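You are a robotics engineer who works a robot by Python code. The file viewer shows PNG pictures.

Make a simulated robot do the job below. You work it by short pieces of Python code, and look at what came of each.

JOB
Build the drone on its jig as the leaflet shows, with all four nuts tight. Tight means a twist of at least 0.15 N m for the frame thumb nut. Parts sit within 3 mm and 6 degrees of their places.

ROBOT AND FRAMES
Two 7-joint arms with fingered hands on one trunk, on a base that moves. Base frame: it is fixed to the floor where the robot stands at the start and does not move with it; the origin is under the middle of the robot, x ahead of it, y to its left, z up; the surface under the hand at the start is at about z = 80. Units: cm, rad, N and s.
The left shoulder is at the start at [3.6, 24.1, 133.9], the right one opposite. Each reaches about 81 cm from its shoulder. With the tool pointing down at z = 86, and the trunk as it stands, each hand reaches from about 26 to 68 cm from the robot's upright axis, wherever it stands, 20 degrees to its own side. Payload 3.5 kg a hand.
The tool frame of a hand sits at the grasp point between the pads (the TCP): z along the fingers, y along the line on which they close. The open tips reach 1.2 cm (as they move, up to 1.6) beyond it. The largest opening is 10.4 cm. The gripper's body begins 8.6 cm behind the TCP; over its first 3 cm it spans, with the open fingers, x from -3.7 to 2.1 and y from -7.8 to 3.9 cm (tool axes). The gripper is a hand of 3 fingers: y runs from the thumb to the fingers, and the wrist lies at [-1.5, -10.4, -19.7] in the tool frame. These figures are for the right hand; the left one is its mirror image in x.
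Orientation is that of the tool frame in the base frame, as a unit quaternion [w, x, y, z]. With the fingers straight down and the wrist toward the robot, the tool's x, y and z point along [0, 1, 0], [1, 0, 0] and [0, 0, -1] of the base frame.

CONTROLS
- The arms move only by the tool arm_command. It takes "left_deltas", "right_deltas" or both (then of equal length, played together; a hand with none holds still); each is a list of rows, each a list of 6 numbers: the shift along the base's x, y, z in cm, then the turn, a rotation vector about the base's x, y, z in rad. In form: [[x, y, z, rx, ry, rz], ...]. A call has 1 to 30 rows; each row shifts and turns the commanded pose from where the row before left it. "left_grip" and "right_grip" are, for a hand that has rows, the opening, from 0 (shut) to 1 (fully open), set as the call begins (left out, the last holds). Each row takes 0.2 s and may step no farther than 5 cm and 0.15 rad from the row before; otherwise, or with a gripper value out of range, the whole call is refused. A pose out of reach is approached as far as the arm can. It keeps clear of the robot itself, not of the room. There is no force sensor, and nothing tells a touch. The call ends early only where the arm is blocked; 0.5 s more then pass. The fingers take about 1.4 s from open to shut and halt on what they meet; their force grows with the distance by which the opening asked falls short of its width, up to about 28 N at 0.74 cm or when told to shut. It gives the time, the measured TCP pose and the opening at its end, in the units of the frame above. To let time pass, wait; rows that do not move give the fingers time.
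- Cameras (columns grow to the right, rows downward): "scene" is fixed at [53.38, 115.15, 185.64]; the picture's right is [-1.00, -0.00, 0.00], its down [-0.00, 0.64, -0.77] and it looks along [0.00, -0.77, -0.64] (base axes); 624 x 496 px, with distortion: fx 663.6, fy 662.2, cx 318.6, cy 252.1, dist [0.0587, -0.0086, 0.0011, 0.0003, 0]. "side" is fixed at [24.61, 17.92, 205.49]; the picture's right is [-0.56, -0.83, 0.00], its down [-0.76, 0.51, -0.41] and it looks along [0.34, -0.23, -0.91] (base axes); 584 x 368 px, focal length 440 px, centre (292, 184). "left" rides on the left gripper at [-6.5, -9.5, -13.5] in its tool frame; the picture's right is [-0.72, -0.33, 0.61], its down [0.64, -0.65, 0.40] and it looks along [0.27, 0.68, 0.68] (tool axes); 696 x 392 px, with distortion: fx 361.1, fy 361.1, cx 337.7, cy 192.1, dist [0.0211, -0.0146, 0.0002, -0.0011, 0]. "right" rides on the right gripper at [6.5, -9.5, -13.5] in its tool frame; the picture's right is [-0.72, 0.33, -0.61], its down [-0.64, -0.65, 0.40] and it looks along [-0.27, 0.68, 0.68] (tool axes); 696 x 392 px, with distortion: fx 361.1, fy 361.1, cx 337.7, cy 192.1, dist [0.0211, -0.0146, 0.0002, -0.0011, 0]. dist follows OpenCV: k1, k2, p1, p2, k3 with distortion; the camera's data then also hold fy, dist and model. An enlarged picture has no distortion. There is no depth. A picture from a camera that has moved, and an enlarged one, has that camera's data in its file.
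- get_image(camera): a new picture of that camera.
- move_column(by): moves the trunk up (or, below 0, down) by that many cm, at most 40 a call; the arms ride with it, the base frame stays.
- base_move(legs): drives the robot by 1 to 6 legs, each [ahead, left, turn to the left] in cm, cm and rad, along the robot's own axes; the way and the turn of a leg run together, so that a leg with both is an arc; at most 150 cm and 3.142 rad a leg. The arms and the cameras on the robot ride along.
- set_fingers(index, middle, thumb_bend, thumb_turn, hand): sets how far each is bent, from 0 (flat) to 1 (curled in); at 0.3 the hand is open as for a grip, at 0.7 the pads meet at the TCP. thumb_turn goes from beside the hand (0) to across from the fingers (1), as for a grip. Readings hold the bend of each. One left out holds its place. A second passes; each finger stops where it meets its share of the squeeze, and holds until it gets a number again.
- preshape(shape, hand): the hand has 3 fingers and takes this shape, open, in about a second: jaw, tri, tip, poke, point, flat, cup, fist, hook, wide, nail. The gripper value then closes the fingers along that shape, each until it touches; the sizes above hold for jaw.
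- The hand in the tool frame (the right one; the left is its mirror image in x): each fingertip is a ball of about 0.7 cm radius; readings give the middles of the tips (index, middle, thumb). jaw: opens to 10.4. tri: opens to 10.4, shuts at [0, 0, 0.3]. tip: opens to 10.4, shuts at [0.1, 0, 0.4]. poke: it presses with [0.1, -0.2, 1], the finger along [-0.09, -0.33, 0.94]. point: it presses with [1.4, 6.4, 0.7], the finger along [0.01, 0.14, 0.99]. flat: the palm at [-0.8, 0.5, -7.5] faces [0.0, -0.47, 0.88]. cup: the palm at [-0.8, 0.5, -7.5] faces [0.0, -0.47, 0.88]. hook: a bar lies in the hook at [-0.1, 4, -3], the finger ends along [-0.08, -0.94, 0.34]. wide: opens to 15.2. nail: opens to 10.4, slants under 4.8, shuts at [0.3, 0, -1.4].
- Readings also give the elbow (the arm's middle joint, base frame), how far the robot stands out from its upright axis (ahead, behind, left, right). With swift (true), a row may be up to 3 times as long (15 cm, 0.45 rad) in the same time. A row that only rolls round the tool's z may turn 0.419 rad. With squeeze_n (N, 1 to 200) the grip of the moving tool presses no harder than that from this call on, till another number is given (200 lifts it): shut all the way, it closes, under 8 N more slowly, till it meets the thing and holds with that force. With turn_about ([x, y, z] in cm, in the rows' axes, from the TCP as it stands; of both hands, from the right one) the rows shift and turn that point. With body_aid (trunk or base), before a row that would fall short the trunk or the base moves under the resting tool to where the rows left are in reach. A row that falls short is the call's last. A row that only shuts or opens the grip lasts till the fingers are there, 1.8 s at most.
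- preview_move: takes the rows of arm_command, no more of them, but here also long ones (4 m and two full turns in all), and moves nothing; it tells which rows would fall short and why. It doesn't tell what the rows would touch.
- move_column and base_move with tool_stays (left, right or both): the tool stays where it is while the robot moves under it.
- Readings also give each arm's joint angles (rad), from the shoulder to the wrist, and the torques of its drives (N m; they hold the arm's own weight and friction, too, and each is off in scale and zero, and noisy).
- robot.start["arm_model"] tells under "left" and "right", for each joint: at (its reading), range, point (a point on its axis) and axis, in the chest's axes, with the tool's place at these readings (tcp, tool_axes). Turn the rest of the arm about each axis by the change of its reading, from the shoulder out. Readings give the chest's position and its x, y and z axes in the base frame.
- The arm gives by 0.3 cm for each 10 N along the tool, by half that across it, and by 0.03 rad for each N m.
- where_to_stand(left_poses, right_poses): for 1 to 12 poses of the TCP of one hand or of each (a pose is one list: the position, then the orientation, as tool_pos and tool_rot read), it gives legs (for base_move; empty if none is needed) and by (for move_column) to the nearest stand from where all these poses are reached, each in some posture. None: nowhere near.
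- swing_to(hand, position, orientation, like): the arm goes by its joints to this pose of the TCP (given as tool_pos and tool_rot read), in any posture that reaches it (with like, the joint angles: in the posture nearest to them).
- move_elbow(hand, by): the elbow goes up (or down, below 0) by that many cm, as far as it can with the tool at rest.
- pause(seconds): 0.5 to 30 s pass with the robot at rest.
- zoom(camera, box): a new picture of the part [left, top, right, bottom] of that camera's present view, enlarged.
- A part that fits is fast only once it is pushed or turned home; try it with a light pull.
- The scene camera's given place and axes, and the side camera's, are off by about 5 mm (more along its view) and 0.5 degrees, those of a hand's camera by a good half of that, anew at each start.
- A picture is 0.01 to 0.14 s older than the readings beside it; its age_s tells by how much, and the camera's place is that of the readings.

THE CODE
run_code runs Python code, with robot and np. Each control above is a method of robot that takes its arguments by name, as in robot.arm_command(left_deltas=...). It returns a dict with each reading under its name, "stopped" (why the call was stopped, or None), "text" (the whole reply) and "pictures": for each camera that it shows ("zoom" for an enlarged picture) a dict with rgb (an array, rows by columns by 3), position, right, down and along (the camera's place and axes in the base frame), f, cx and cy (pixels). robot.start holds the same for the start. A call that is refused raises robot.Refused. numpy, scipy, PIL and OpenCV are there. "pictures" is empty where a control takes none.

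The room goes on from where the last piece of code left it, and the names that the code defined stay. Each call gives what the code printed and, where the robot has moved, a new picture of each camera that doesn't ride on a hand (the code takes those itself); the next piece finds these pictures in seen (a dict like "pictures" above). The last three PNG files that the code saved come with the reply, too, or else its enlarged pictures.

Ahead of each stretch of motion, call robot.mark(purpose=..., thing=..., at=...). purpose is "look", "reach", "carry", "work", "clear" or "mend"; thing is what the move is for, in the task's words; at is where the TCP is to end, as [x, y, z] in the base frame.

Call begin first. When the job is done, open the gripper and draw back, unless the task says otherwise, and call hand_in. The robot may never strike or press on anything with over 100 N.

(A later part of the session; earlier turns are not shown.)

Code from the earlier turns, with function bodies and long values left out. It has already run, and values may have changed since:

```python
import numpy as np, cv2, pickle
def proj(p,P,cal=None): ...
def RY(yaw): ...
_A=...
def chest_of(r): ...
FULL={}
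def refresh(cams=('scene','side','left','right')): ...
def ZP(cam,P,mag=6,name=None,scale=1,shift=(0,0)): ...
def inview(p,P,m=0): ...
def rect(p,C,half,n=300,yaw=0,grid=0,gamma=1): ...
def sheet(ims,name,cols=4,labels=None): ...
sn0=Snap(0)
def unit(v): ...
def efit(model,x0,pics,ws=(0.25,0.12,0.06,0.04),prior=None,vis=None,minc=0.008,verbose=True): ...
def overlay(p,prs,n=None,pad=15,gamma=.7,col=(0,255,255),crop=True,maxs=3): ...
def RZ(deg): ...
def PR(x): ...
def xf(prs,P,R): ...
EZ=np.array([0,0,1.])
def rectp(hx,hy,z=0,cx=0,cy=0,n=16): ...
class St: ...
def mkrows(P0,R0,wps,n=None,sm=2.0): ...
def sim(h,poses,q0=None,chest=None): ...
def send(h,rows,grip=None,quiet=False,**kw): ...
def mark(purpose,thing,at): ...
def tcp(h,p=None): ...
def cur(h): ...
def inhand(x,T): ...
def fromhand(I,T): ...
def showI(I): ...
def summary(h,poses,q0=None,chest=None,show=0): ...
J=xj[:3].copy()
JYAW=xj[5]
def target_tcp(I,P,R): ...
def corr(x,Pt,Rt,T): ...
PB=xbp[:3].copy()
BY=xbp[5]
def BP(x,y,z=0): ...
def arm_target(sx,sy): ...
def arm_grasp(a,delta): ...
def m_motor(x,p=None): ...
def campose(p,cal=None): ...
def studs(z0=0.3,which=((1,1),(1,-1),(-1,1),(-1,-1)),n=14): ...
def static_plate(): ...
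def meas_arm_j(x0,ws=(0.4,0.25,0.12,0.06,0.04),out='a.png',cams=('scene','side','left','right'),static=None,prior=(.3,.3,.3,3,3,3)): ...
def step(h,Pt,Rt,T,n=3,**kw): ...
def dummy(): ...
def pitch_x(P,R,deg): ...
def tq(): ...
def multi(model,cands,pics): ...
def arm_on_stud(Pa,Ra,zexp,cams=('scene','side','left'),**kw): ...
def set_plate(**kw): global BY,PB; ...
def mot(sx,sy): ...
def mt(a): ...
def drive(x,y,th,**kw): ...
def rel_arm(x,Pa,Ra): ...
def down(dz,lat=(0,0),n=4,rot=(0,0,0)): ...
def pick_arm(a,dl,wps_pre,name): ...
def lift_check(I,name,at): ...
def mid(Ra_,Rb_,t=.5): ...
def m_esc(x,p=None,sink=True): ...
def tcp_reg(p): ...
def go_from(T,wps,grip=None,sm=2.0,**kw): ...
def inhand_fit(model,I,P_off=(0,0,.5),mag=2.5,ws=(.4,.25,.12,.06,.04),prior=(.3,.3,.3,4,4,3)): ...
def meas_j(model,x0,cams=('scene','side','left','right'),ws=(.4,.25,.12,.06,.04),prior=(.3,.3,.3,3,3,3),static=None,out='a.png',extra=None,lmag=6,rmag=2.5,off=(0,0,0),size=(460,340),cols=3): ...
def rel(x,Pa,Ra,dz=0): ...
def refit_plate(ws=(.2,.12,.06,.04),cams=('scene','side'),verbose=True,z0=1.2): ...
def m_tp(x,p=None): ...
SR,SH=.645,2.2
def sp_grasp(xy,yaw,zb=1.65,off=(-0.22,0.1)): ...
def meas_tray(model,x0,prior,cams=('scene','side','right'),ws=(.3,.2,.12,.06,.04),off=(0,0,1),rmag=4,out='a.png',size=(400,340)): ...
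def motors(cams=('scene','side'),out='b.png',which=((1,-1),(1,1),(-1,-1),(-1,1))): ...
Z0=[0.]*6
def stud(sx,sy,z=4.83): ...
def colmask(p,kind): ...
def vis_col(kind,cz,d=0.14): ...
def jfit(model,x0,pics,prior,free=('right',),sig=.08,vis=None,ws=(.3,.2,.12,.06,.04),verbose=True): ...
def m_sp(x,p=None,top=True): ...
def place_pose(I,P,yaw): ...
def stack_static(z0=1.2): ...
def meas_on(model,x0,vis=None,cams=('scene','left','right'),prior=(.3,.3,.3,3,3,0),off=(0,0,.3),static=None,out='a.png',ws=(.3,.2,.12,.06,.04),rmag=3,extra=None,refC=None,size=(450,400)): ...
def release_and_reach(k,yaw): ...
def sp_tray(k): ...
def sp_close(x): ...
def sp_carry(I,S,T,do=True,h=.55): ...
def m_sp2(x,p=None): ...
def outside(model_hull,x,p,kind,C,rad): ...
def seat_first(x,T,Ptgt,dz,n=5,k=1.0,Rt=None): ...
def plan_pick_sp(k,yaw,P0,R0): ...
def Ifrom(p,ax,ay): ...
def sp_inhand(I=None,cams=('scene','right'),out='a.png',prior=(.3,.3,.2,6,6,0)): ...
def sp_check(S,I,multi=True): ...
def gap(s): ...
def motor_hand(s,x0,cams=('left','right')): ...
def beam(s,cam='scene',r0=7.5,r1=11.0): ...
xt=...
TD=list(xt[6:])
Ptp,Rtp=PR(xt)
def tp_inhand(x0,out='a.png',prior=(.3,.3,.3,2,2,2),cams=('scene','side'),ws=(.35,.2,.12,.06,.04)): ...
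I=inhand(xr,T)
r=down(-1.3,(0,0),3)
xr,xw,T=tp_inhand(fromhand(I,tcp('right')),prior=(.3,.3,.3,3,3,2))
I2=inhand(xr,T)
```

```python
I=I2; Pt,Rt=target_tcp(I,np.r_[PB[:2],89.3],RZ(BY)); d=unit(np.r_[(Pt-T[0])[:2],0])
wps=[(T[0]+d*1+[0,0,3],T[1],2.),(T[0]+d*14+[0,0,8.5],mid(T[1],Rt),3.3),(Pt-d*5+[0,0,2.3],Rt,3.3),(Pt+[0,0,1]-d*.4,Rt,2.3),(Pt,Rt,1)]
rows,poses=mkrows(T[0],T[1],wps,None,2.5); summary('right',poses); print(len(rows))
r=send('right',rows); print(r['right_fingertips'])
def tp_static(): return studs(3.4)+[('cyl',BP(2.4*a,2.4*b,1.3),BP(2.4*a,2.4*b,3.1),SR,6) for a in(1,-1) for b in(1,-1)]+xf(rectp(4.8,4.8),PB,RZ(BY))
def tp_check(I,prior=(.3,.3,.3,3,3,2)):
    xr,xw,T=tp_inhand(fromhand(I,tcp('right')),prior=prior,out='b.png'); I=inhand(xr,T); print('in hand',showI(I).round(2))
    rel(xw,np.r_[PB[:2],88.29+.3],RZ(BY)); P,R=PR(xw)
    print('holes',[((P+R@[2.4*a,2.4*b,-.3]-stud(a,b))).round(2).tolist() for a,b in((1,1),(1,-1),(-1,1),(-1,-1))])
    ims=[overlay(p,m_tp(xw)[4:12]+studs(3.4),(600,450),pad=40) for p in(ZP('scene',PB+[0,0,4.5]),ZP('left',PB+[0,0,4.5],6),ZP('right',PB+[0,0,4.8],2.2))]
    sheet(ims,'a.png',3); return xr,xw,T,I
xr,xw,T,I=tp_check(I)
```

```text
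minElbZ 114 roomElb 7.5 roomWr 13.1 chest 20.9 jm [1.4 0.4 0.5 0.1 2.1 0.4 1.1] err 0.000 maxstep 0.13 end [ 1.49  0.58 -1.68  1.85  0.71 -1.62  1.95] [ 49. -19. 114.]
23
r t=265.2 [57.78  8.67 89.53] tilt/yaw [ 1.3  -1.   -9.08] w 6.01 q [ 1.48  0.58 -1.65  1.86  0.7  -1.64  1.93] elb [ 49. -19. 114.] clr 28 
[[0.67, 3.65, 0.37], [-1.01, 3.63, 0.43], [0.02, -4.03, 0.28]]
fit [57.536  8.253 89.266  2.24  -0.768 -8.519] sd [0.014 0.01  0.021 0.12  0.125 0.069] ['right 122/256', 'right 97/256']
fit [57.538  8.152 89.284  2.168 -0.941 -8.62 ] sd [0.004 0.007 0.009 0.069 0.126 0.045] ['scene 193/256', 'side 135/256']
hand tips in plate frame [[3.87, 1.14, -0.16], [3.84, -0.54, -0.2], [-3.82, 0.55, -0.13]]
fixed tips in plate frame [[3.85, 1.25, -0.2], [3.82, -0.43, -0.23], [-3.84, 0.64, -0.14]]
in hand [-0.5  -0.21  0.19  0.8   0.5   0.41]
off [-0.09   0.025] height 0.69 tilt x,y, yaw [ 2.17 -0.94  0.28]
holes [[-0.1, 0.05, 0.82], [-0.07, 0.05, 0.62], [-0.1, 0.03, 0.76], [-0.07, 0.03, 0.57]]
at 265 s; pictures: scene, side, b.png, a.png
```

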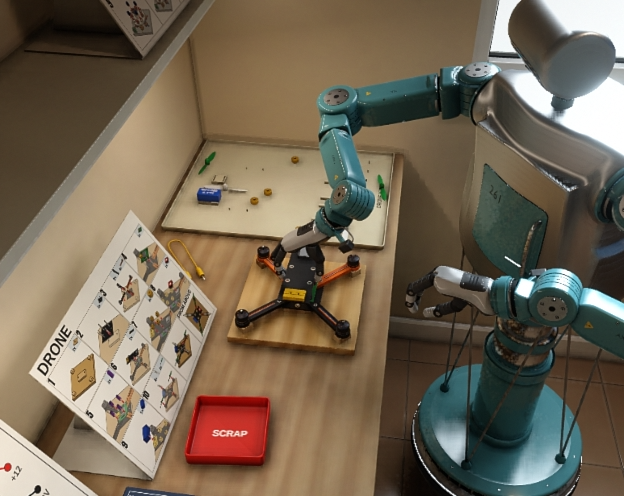

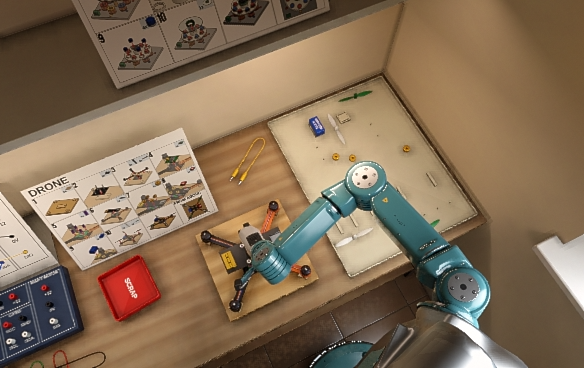

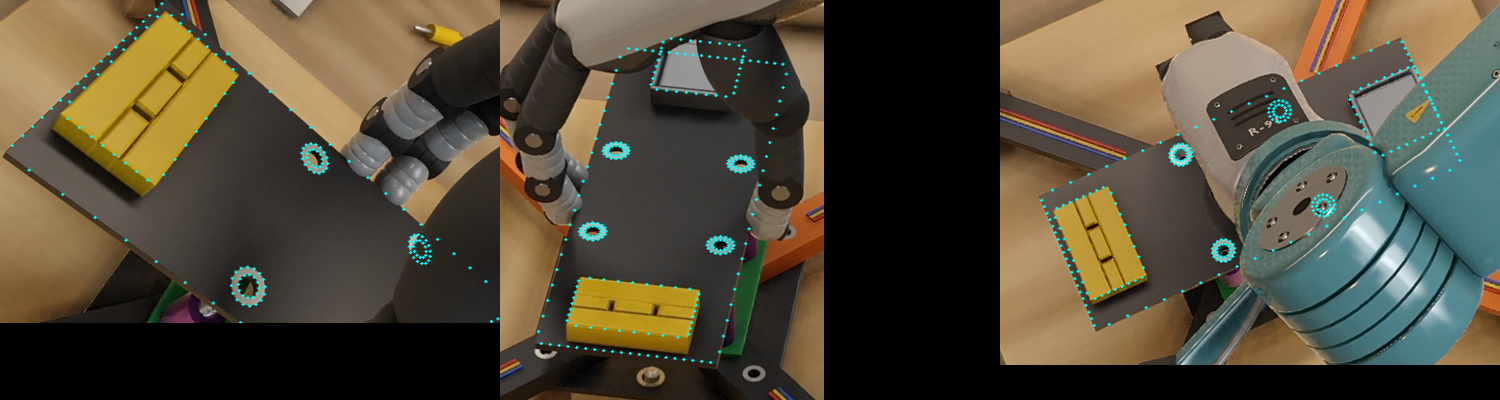

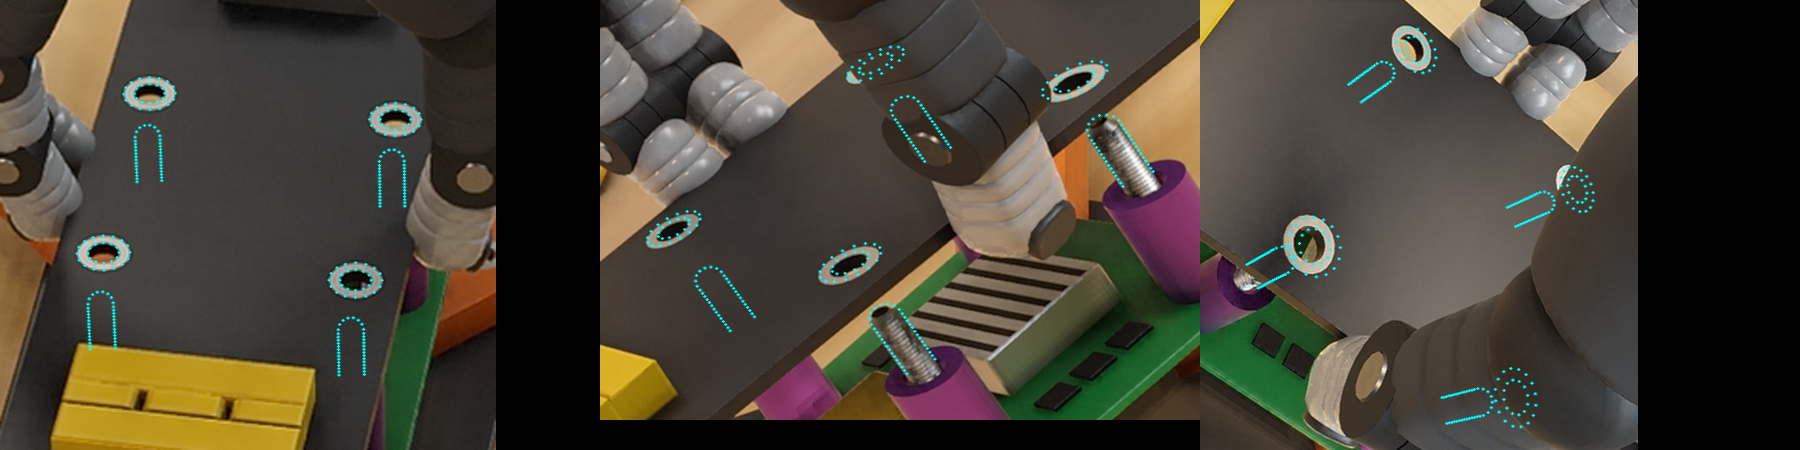

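```python
PB=np.r_[J[0]+.02,J[1]+.012,83.46]; BY=JYAW-.52
Tw=cur('right'); Pt,Rt=corr(xw,np.r_[PB[:2],88.29+.3+.12],RZ(BY),Tw)
r=step('right',Pt,Rt,Tw,n=3)
xr,xw,T,I=tp_check(I)
```

```text
r t=266.2 [57.94  8.67 88.88] tilt/yaw [-0.98 -0.08 -9.49] w 6.01 q [ 1.48  0.55 -1.66  1.81  0.72 -1.65  1.9 ] elb [ 49. -18. 113.] clr 27 
fit [57.786  8.096 88.557 -0.036  0.125 -9.   ] sd [0.014 0.01  0.021 0.123 0.132 0.071] ['right 116/256', 'right 100/256']
fit [57.782  8.117 88.603 -0.117  0.042 -9.091] sd [0.004 0.008 0.009 0.064 0.128 0.05 ] ['scene 175/256', 'side 98/256']
hand tips in plate frame [[3.86, 1.14, -0.16], [3.83, -0.54, -0.19], [-3.83, 0.55, -0.12]]
fixed tips in plate frame [[3.86, 1.13, -0.21], [3.83, -0.55, -0.24], [-3.82, 0.52, -0.16]]
in hand [-0.5  -0.2   0.2   0.83  0.45  0.43]
off [0.15  0.012] height 0.01 tilt x,y, yaw [-0.12  0.04 -0.22]
holes [[0.16, 0.0, 0.01], [0.14, 0.0, 0.02], [0.16, 0.02, 0.01], [0.14, 0.02, 0.02]]
at 266 s; pictures: scene, side, b.png, a.png
```

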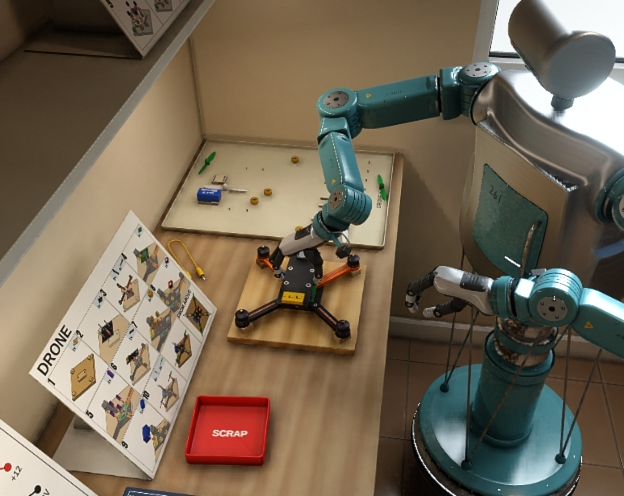

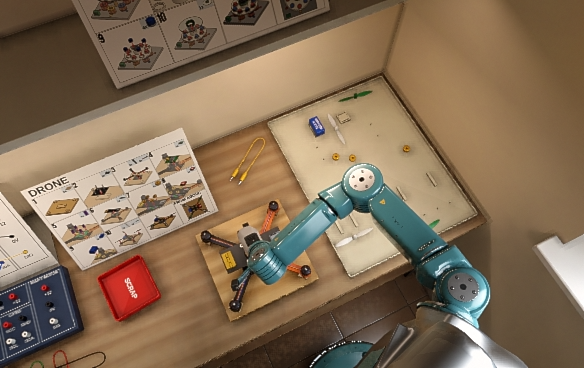

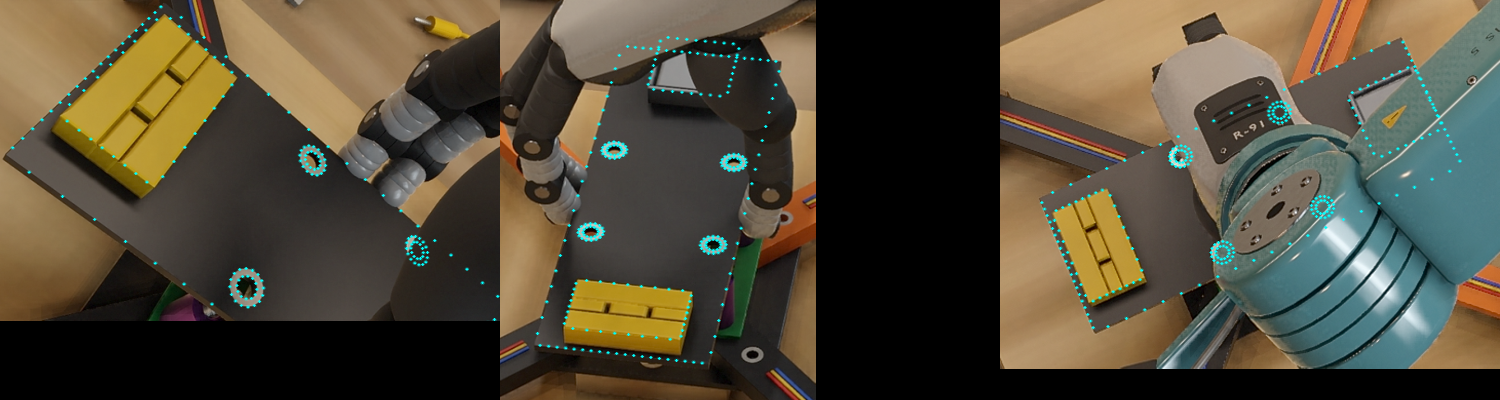

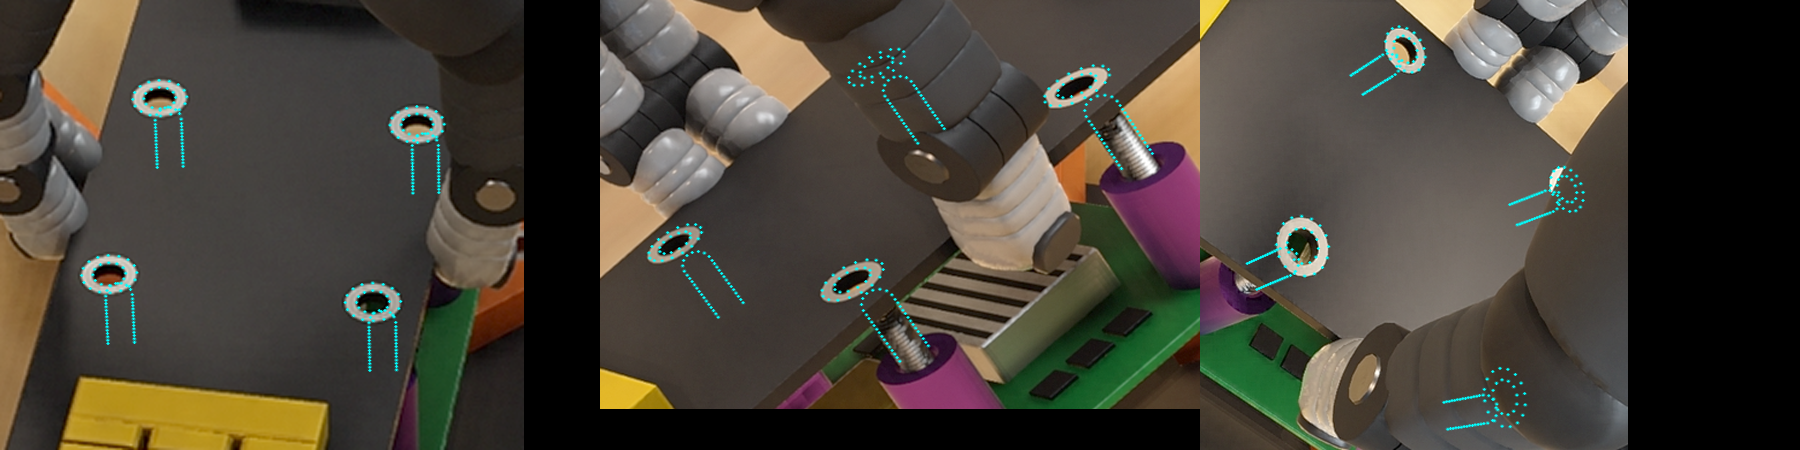

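```python
r=send('right',[[-.13,0,0.02,0,0,.002],[0,0,-.1,0,0,0],[0,0,-.2,0,0,0],[0,0,-.2,0,0,0]])
xr,xw,T,I=tp_check(I)
```

```text
r t=267.5 [57.97  8.43 88.4 ] tilt/yaw [-0.98 -0.08 -9.49] w 6.0 q [ 1.47  0.55 -1.66  1.81  0.71 -1.64  1.9 ] elb [ 49. -19. 113.] clr 27 
fit [57.614  8.014 88.22  -1.032  0.321 -8.784] sd [0.011 0.007 0.016 0.104 0.118 0.068] ['right 118/256', 'right 101/256']
fit [57.696  8.072 88.183  2.57  -0.481 -9.134] sd [0.004 0.01  0.011 0.072 0.146 0.057] ['scene 175/256', 'side 94/256']
hand tips in plate frame [[3.76, 1.02, -0.17], [3.86, -0.56, -0.22], [-3.97, 0.56, -0.14]]
fixed tips in plate frame [[3.68, 0.96, -0.21], [3.79, -0.61, -0.16], [-4.05, 0.46, -0.12]]
in hand [-0.5  -0.24  0.19 -0.2   0.38  0.65]
off [ 0.064 -0.033] height -0.41 tilt x,y, yaw [ 2.57 -0.48 -0.26]
holes [[0.07, -0.03, -0.29], [0.05, -0.03, -0.51], [0.08, -0.01, -0.3], [0.06, -0.0, -0.52]]
at 268 s; pictures: scene, side, b.png, a.png
```

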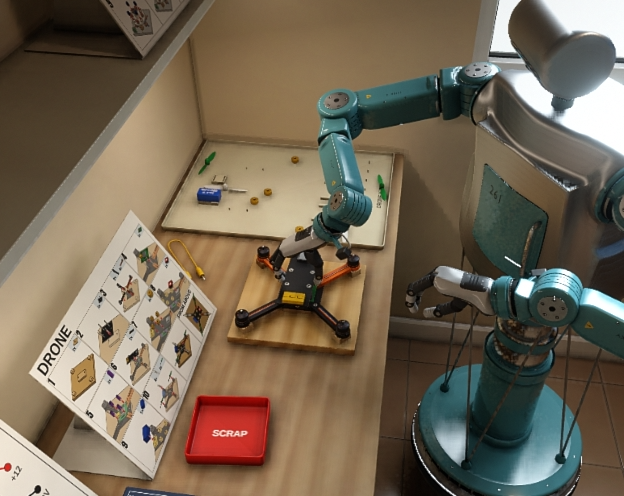

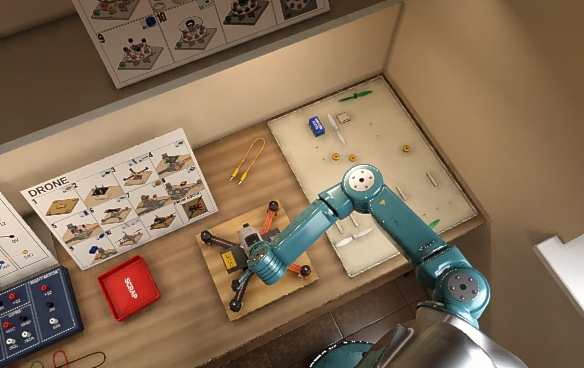

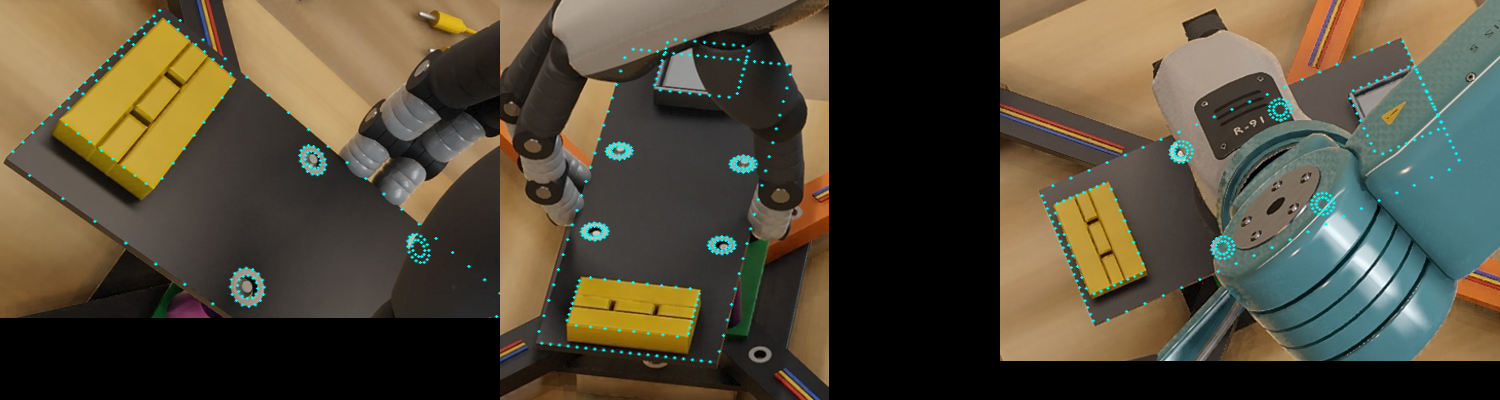

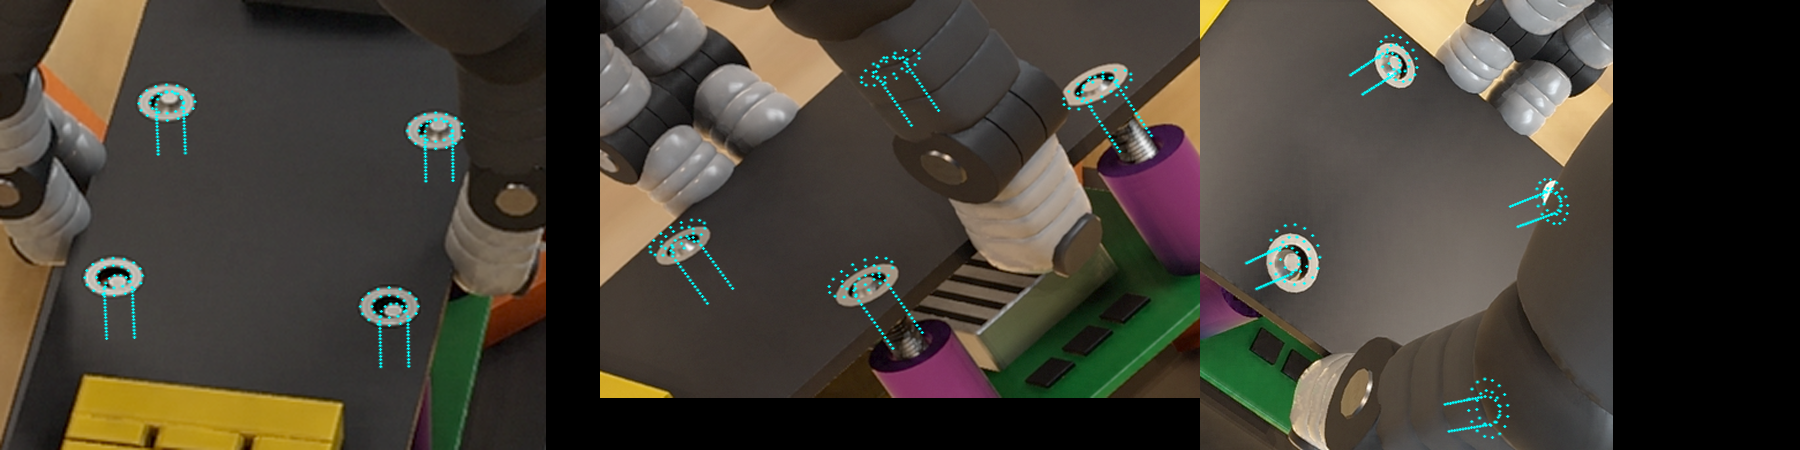

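```python
r=down(1.1,(-.06,0.02),4)
xr,xw,T,I=tp_check(I)
```

```text
r t=268.7 [57.8   8.6  87.51] tilt/yaw [-0.82 -0.09 -9.57] w 5.99 q [ 1.45  0.55 -1.66  1.8   0.69 -1.63  1.91] elb [ 49. -18. 112.] clr 26 
fit [57.651  8.115 87.263  0.975 -0.151 -9.025] sd [0.012 0.008 0.018 0.116 0.131 0.071] ['right 121/256', 'right 88/256']
fit [57.634  8.035 87.17   0.775 -0.221 -9.096] sd [0.004 0.007 0.009 0.073 0.146 0.047] ['scene 168/256', 'side 105/256']
hand tips in plate frame [[3.76, 1.03, -0.2], [3.87, -0.54, -0.19], [-3.98, 0.55, -0.15]]
fixed tips in plate frame [[3.76, 1.12, -0.11], [3.87, -0.45, -0.11], [-3.97, 0.63, -0.05]]
in hand [-0.51 -0.24  0.2   1.69  0.33  0.47]
off [ 0.002 -0.07 ] height -1.42 tilt x,y, yaw [ 0.78 -0.22 -0.22]
holes [[0.01, -0.08, -1.38], [-0.01, -0.07, -1.45], [0.01, -0.06, -1.39], [-0.0, -0.06, -1.46]]
at 269 s; pictures: scene, side, b.png, a.png
```

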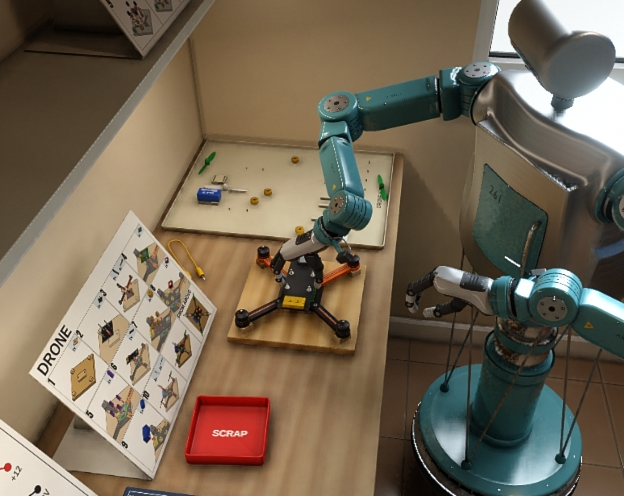

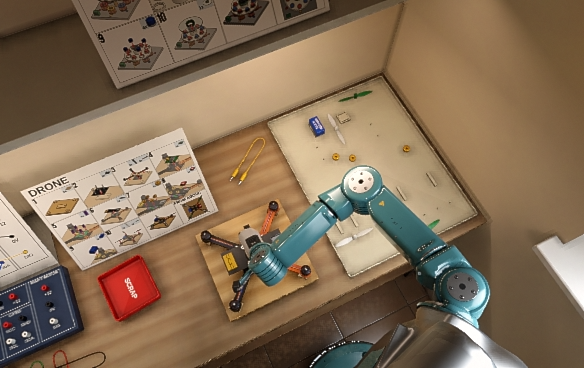

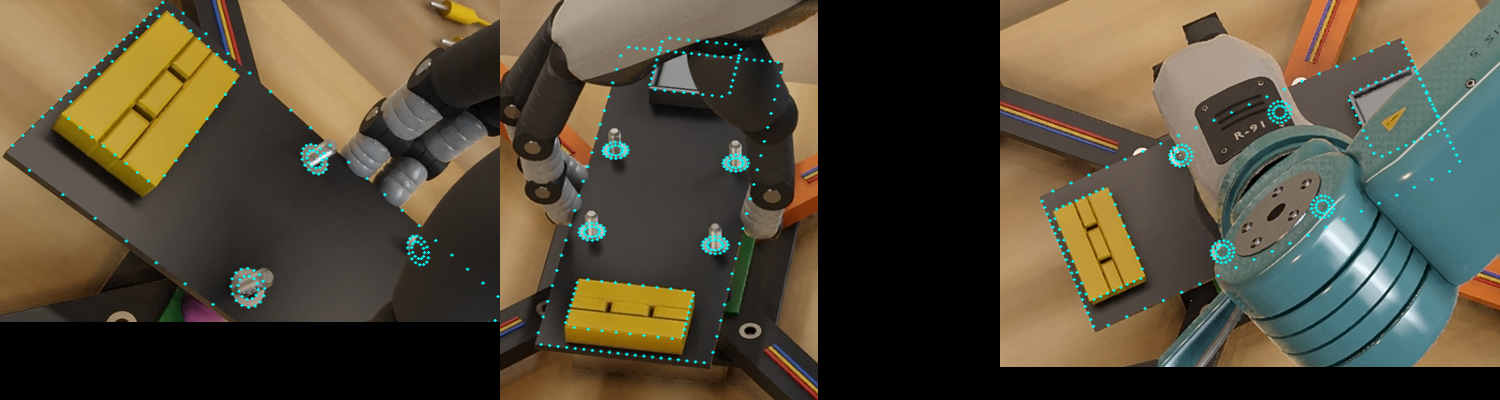

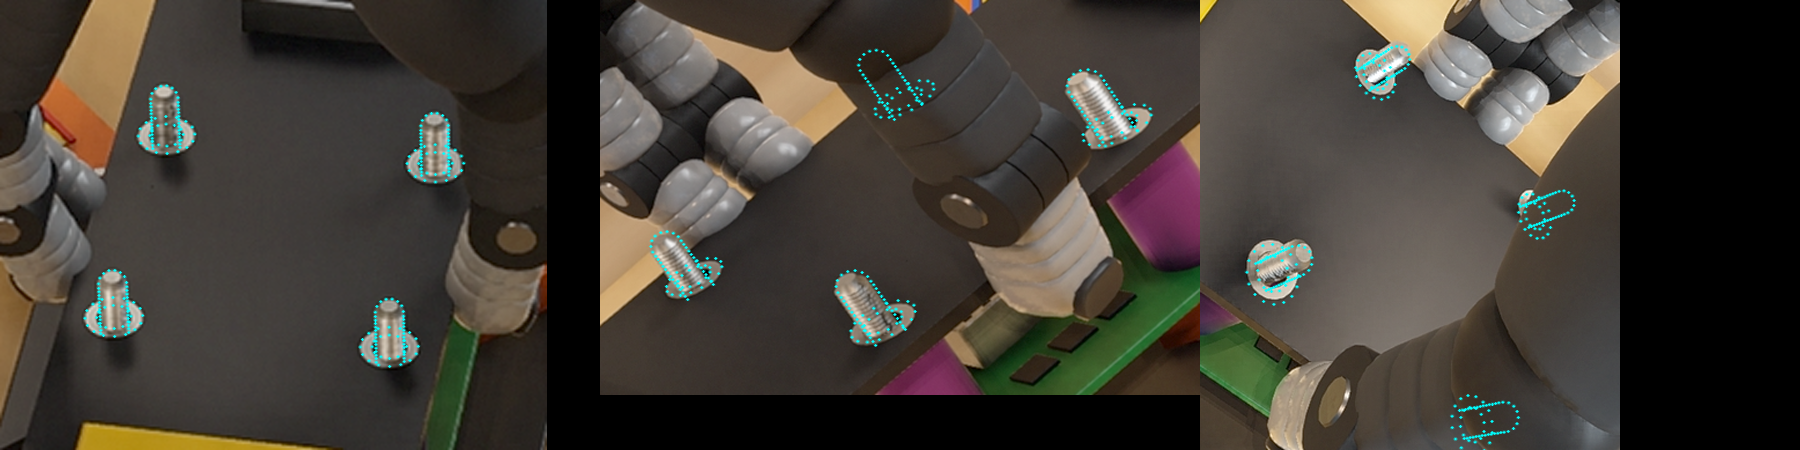

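```python
NU={1:(70.83,-30.40),2:(67.47,-34.50),3:(60.45,-50.90),4:(58.41,-17.59)}
refresh(); ims=[]
for k,v in NU.items():
    for c in('scene','side'):
        P=np.r_[v,81.0]; p=ZP(c,P); u=proj(p,P).astype(int); h=60 if c=='scene' else 45
        ims.append(cv2.resize(p['rgb'][max(u[1]-h,0):u[1]+h,max(u[0]-h,0):u[0]+h],(300,300),interpolation=cv2.INTER_CUBIC))
sheet(ims,'a.png',4)
for nm in('s1','s2','s3'):
    sn=globals()[nm]
    for c in('right','left'):
        for p in sn.pics[c]:
            for k,v in NU.items():
                if inview(p,np.r_[v,81.],40): print(nm,c,k,round(p['f']/np.linalg.norm(p['position']-np.r_[v,81.]),1))
print(_A['right'][5])
ch=chest_of(St.r)
for S in((1,-1),(1,1),(-1,1),(-1,-1)):
    P=stud(*S,5.0); q0=np.array(St.r['right_joint angles'])
    for yy in(np.arange(-10,200,10),np.arange(-10,-200,-10)):
        s=sim('right',[(P,RY(y)) for y in yy],q0); rg=_A['right'][5]; m=np.minimum(s[:,:7]-rg[:,0],rg[:,1]-s[:,:7]).min(1); ok=(s[:,10]<1e-3)&(m>.08)&(s[:,3]>.7)
        n=len(ok) if ok.all() else np.argmin(ok); print(S,'to',yy[n-1],s[n-1,:7].round(2),s[n-1,7:10].round(0),'maxstep',np.abs(np.diff(s[:n,:7],axis=0)).max().round(2))
```

```text
Traceback (most recent call last):
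  File "code153", line 11, in <module>
    for p in sn.pics[c]:
             ^^^^^^^
AttributeError: 'dict' object has no attribute 'pics'
at 269 s; pictures: a.png
```

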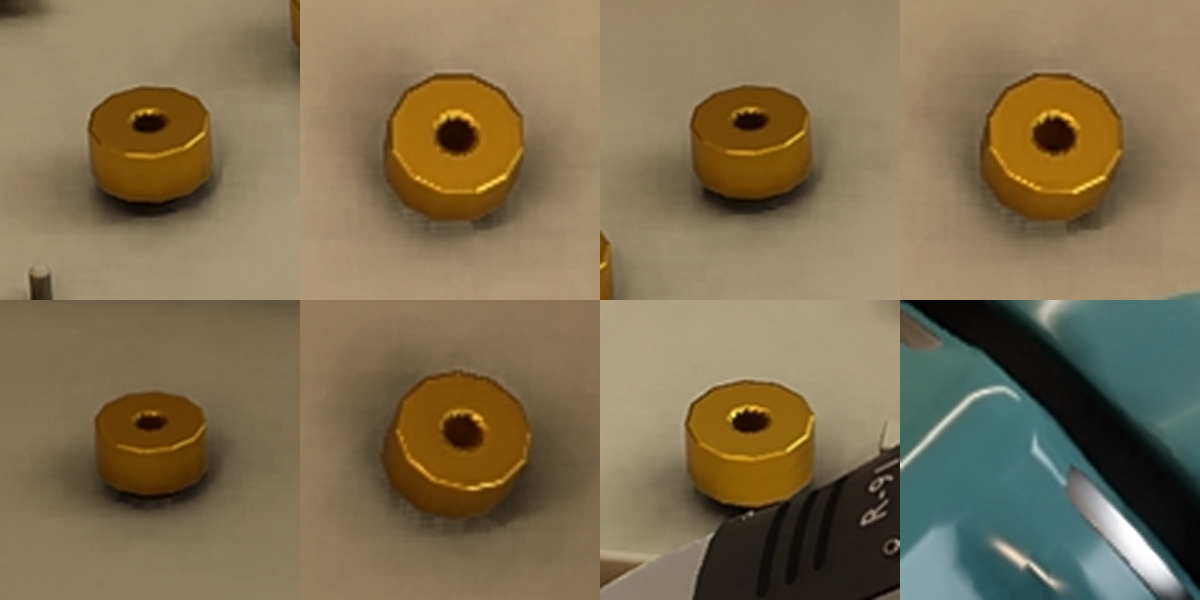

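```python
ND=[1.09,1.37,.35]   # corner radius, top, underside of the body
def m_nut(x,p=None,hole=True):
    P,R=PR(x); r,zt,zb=x[6:9] if len(x)>6 else ND; c=R.T@(campose(p)[1]-P) if p is not None else np.array([1.,0,1]); o=[]
    if p is not None and '_v' in p: c=p['_v']
    V=[np.array([r*np.cos(t),r*np.sin(t),0]) for t in np.radians(np.arange(13)*30)]
    for a,b in zip(V[:-1],V[1:]): o+=[('seg',a+[0,0,zt-.03],b+[0,0,zt-.03],3),('seg',a+[0,0,zb+.02],b+[0,0,zb+.02],3)]
    o+=[('cyl',(0,0,zb+.1),(0,0,zt-.1),r*.985,6)]
    if hole: o+=[('circ',(0,0,zt),EZ,.37,10)]
    return xf(o,P,R)
def vis_nut(X,p,x):
    P,R=PR(x); r,zt,zb=x[6:9] if len(x)>6 else ND; L=(X-P)@R; c=R.T@(campose(p)[1]-P)
    facing=(L[:,:2]*unit(c[:2])).sum(1)/r
    ok=np.where(L[:,2]<zb+.06,facing>.15,np.where((L[:,2]>zt-.06)&(np.linalg.norm(L[:,:2],axis=1)>.6),facing<-.1,True))
    return ok&(vis_col('gold',(zt+zb)/2,.13)(X,p,x)|(np.linalg.norm(L[:,:2],axis=1)<.6))
ims=[]; NX={}
for k in(1,2,3,4):
    P=np.r_[NU[k],80.3]; pics=[ZP(c,P+[0,0,.8]) for c in('scene','side') if not(k==4 and c=='side')]
    cand=[efit(m_nut,np.r_[P,0,0,y,ND],pics,ws=(.15,.08,.04),prior=[.2,.2 if k<4 else .02,0,0,0,15,.05,.1,.1],vis=vis_nut,verbose=False) for y in(0,15)]
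    print(k,np.round(cand,2)); NX[k]=cand[0]; ims+=[overlay(p,m_nut(cand[0]),(280,280),maxs=4) for p in pics]
sheet(ims,'a.png',4)
print(_A['right'][5])
ch=chest_of(St.r)
for S in((1,-1),(1,1),(-1,1),(-1,-1)):
    P=stud(*S,5.0); q0=np.array(St.r['right_joint angles'])
    for yy in(np.arange(-10,200,10),np.arange(-10,-200,-10)):
        s=sim('right',[(P,RY(y)) for y in yy],q0); rg=_A['right'][5]; m=np.minimum(s[:,:7]-rg[:,0],rg[:,1]-s[:,:7]).min(1); ok=(s[:,10]<1e-3)&(m>.08)&(s[:,3]>.7)
        n=len(ok) if ok.all() else np.argmin(ok); print(S,'to',yy[n-1],s[n-1,:7].round(2),s[n-1,7:10].round(0),'maxstep',np.abs(np.diff(s[:n,:7],axis=0)).max().round(2))
```

```text
1 [[ 70.84 -30.4   80.3    0.     0.     8.5    1.1    1.4    0.35]
 [ 70.84 -30.4   80.3    0.     0.    11.17   1.1    1.4    0.35]]
2 [[ 67.48 -34.5   80.3    0.     0.     7.5    1.09   1.41   0.35]
 [ 67.49 -34.5   80.3    0.     0.     8.67   1.09   1.41   0.35]]
3 [[ 60.46 -50.9   80.3    0.     0.    -4.38   1.08   1.43   0.37]
 [ 60.46 -50.9   80.3    0.     0.    22.46   1.08   1.43   0.37]]
4 [[ 58.43 -17.59  80.3    0.     0.     5.44   1.1    1.39   0.32]
 [ 58.43 -17.59  80.3    0.     0.     6.29   1.1    1.39   0.33]]
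[[-1.152  2.967]
 [-0.401  2.566]
 [-2.566  2.566]
 [ 0.035  2.513]
 [-2.862  2.862]
 [-2.007  2.007]
 [-3.002  3.002]]
(1, -1) to 160 [ 1.53  0.41 -1.66  0.75  2.16 -1.64 -2.06] [ 49. -14. 114.] maxstep 0.4
(1, -1) to -40 [ 1.43  0.49 -1.56  1.63  0.82 -1.88  2.23] [ 48. -17. 112.] maxstep 0.13
(1, 1) to 140 [ 1.5   0.39 -1.58  0.76  2.15 -1.45 -1.74] [ 48. -13. 114.] maxstep 0.4
(1, 1) to -40 [ 1.44  0.33 -1.56  1.43  0.81 -1.86  2.19] [ 48. -12. 112.] maxstep 0.12
(-1, 1) to 170 [ 1.54  0.27 -1.69  0.77  2.15 -1.65 -2.07] [ 48. -10. 114.] maxstep 0.41
(-1, 1) to -30 [ 1.42  0.37 -1.58  1.67  0.79 -1.89  2.2 ] [ 48. -13. 111.] maxstep 0.12
(-1, -1) to 190 [ 1.58  0.35 -1.78  0.94  2.1  -1.74 -2.31] [ 49. -12. 115.] maxstep 0.41
(-1, -1) to -40 [ 1.51  0.46 -1.71  1.77  0.95 -1.9   2.44] [ 49. -16. 114.] maxstep 0.2
at 269 s; pictures: a.png
```

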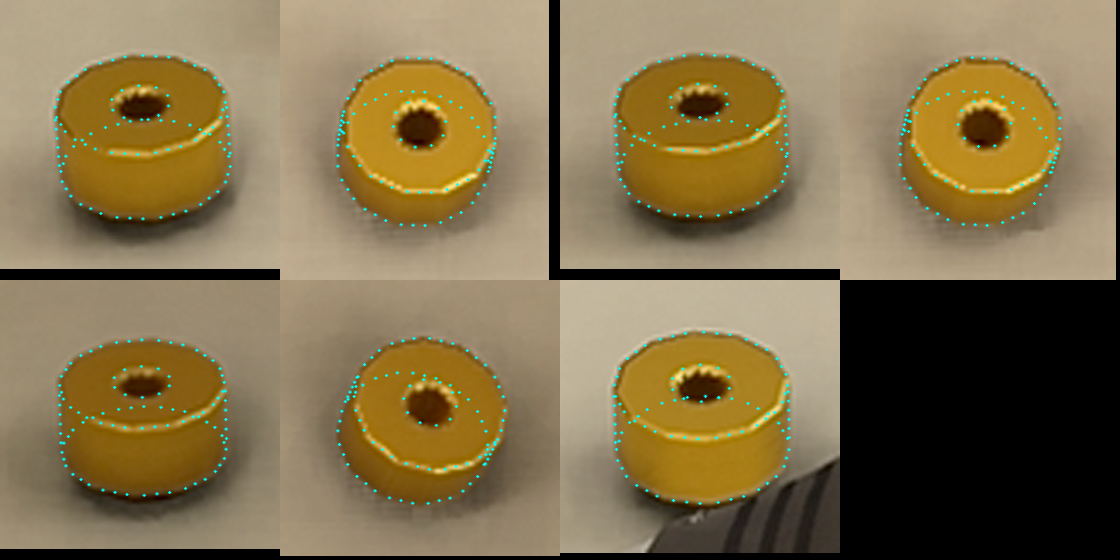

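```python
ND=[1.1,1.40,.35]; NU={1:(70.84,-30.40),2:(67.48,-34.50),3:(60.46,-50.90),4:(58.43,-17.59)}
NOPEN=3.4
def nut_grasp(k,yaw): R=RY(yaw); return np.r_[NU[k],81.25]-R@[-.05,.05,.36],R
def plan_pick_nut(k,yaw,P0,R0,zup=91.5):
    Pg,Rg=nut_grasp(k,yaw); d=unit(np.r_[(Pg-P0)[:2],0]); up=np.r_[P0[:2],zup]
    return [(up,R0,2.5),(up+d*5+[0,0,.6],mid(R0,Rg,.1)),(Pg+[0,0,7.5]-d*4,mid(R0,Rg,.95)),(Pg+[0,0,3],Rg,3.5),(Pg,Rg,1.5)],Pg,Rg
P0,R0=cur('right'); wps,Pg,Rg=plan_pick_nut(4,5,P0,R0)
rows,poses=mkrows(P0,R0,wps); summary('right',poses); print(np.array([p for p,R in poses]).round(1))
mark('clear','top plate',P0+[0,0,4]); r=send('right',[Z0]+rows[:3],grip=7.6/10.4)
mark('reach','thumb nut',Pg); r=send('right',rows[3:],grip=NOPEN/10.4); print(r['right_fingertips'])
def nut_tray(k):
    refresh(('scene','side','right')); T=tcp('right',FULL['right']); x0=np.r_[NU[k],80.3,0,0,NX[k][5]]; ims=[]
    for c in('scene','right'):
        p=ZP(c,x0[:3]+[0,0,.8],3.5 if c=='right' else 6); x=efit(m_nut,x0,[p],ws=(.3,.2,.12,.06,.04),prior=[.3,.3 if c=='right' else .03,0,0,0,8],vis=vis_nut,verbose=False)
        t=T[1].T@(x[:3]+[0,0,.95]-T[0]); print(c,x.round(2),'in tool',t.round(2)); ims.append(overlay(p,m_nut(x),(450,400),pad=80))
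    p=ZP('scene',PB+[0,0,3]); ims.append(cv2.resize(p['rgb'],(500,400))); sheet(ims,'a.png',3); return x,T,t
x,T,t=nut_tray(4)
XT=efit(m_tp,np.r_[PB[:2],87.08,0,0,BY],[ZP(c,PB+[0,0,3.6]) for c in('scene','side')],ws=(.2,.12,.06,.04),prior=[.2,.2,.2,2,2,1])
```

```text
minElbZ 113 roomElb 15.8 roomWr 15.3 chest 23.5 jm [1.4 1.  0.7 0.3 2.1 0.3 1.1] err 0.000 maxstep 0.16 end [ 1.31  1.41 -1.83  2.08  0.4  -0.9   1.57] [ 37. -41. 116.]
[[ 58.    8.6  88.1]
 [ 58.    8.4  89.8]
 [ 58.    6.7  91.4]
 [ 58.1   3.2  91.8]
 [ 58.1  -0.8  91.3]
 [ 58.2  -4.8  90.6]
 [ 58.2  -8.9  89.9]
 [ 58.3 -12.6  88.9]
 [ 58.3 -15.4  87. ]
 [ 58.4 -17.   84.8]
 [ 58.4 -17.5  83.1]
 [ 58.4 -17.5  82. ]
 [ 58.4 -17.5  81.6]]
r t=270.9 [57.95  6.84 91.4 ] tilt/yaw [-0.82 -0.1  -8.92] w 7.48 q [ 1.52  0.63 -1.63  1.9   0.76 -1.68  1.88] elb [ 49. -21. 115.] clr 29 
r t=273.5 [ 58.33 -17.46  82.3 ] tilt/yaw [0.06 0.57 4.94] w 3.53 q [ 1.27  1.42 -1.76  2.08  0.44 -0.91  1.53] elb [ 37. -42. 116.] clr 16 
[[0.57, 2.43, 0.45], [-1.11, 2.35, 0.42], [-0.12, -2.61, 0.29]]
scene [ 58.43 -17.57  80.3    0.     0.     5.  ] in tool [-0.05  0.03  0.98]
right [ 58.42 -17.51  80.3    0.     0.     6.18] in tool [0.   0.02 0.98]
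fit [57.604  8.039 87.077 -0.12  -0.046 -9.217] sd [0.003 0.006 0.008 0.058 0.128 0.041] ['scene 191/256', 'side 194/256']
at 274 s; pictures: scene, side, a.png
```

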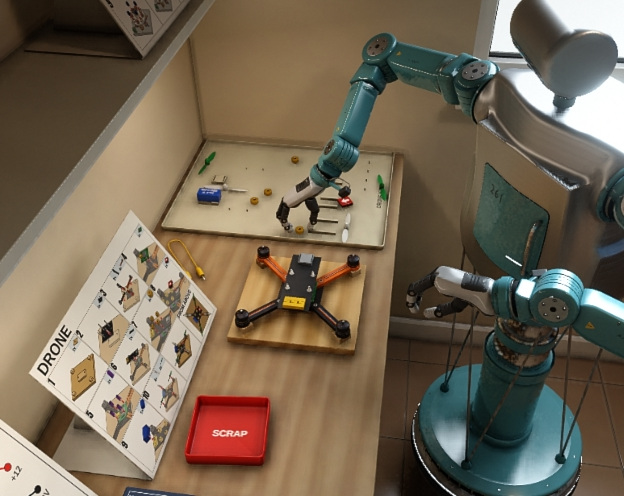

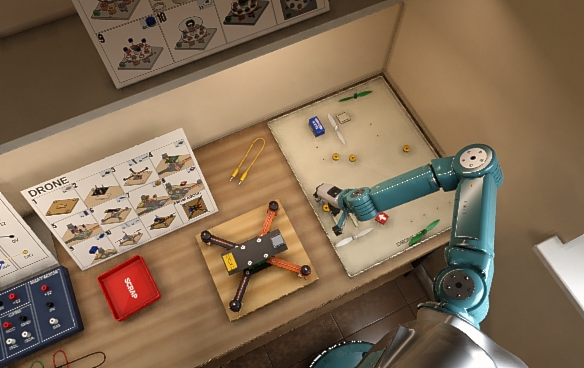

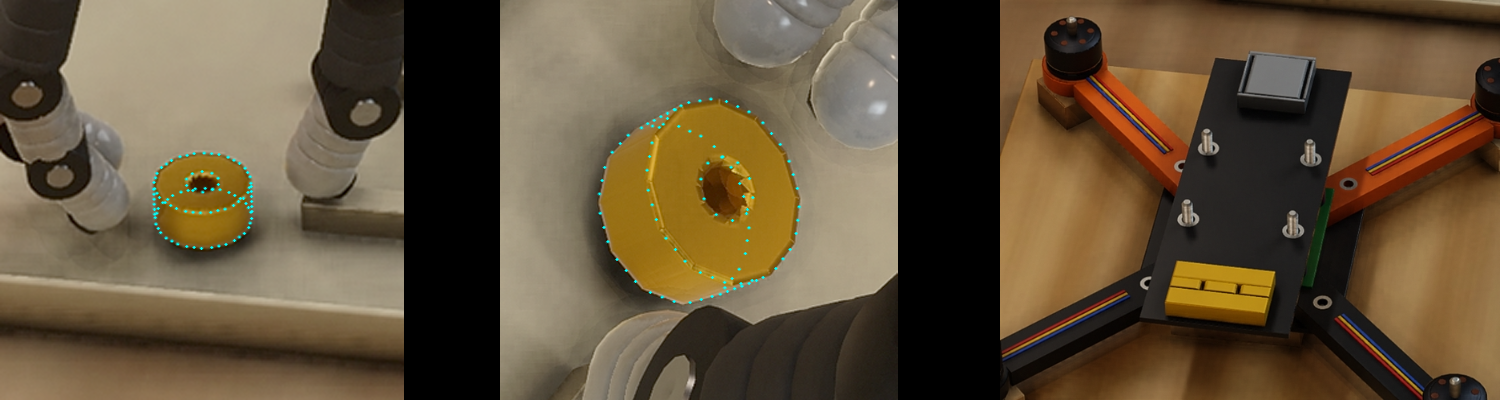

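```python
C=np.r_[NU[4],81.1]; ims=[]
for p in [ZP('scene',C),ZP('side',C)]+[q for q in sn0.pics['side'] if inview(q,C,30)][:1]: ims.append(rect(p,C,6,480,0,1))
sheet(ims,'a.png',3); print(tq() if False else St.r['right_joint torques'])
```

```text
[0.32, 2.41, -0.49, -0.2, 0.4, -0.03, -0.07]
at 274 s; pictures: a.png
```

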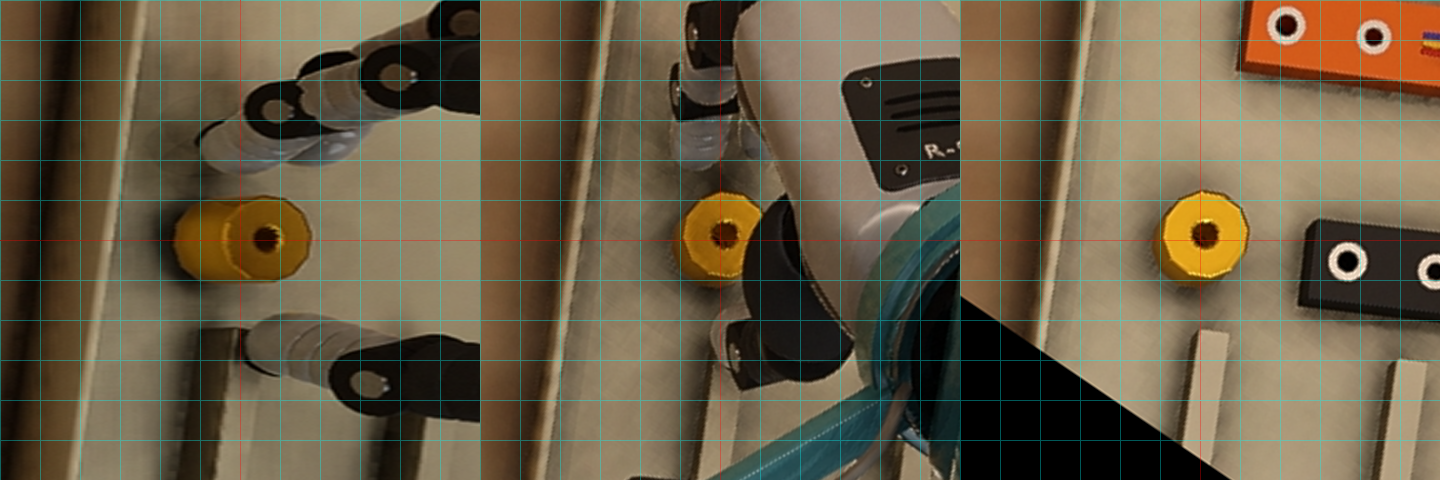

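```python
Pc,Rc_=Pg.copy(),Rg.copy(); Pg,Rg=nut_grasp(4,52)
wps=[(Pc+[0,0,1.7],Rc_,1.2),(Pg+[0,0,1.9],Rg,2,.2),(Pg+[0,0,.5],Rg,1.)]
rows,poses=mkrows(Pc,Rc_,wps,None,1.2); summary('right',poses)
rr=np.array(rows); print(rr.round(2))
if np.linalg.norm(rr[:,3:],axis=1).max()>.15:
    rows,poses=mkrows(Pc,Rc_,[(Pc+[0,0,1.7],Rc_,1.2),(Pg+[0,0,1.9],Rg,2,.14),(Pg+[0,0,.5],Rg,1.)],None,1.2)
mark('mend','thumb nut',Pg); r=send('right',rows,grip=3.05/10.4); print(r['right_fingertips'])
x,T,t=nut_tray(4)
```

```text
minElbZ 116 roomElb 14.5 roomWr 15.8 chest 30.7 jm [1.6 1.  0.7 0.4 1.4 1.1 1.5] err 0.000 maxstep 0.47 end [ 1.36  1.48 -1.84  1.83  1.46 -0.36 -0.14] [ 36. -42. 117.]
[[ 0.   -0.    0.45  0.    0.    0.  ]
 [-0.   -0.    0.97  0.    0.    0.01]
 [-0.   -0.01  0.32  0.    0.    0.13]
 [-0.   -0.01  0.04  0.    0.    0.18]
 [-0.   -0.01  0.04  0.    0.    0.18]
 [-0.   -0.01  0.04  0.    0.    0.18]
 [-0.   -0.01 -0.2   0.    0.    0.13]
 [-0.   -0.   -0.79  0.    0.    0.01]
 [ 0.    0.   -0.37  0.    0.    0.  ]]
r t=275.9 [ 58.42 -17.51  82.02] tilt/yaw [-0.25 -0.03 51.93] w 3.1 q [ 1.31  1.48 -1.78  1.84  1.42 -0.36 -0.1 ] elb [ 36. -42. 117.] clr 15 
[[0.57, 2.22, 0.42], [-1.07, 2.27, 0.44], [0.04, -2.3, 0.26]]
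scene [ 58.45 -17.58  80.3    0.     0.     3.77] in tool [0.06 0.19 0.73]
right [ 58.48 -17.67  80.3    0.     0.     5.68] in tool [-0.02  0.14  0.73]
at 276 s; pictures: scene, side, a.png
```

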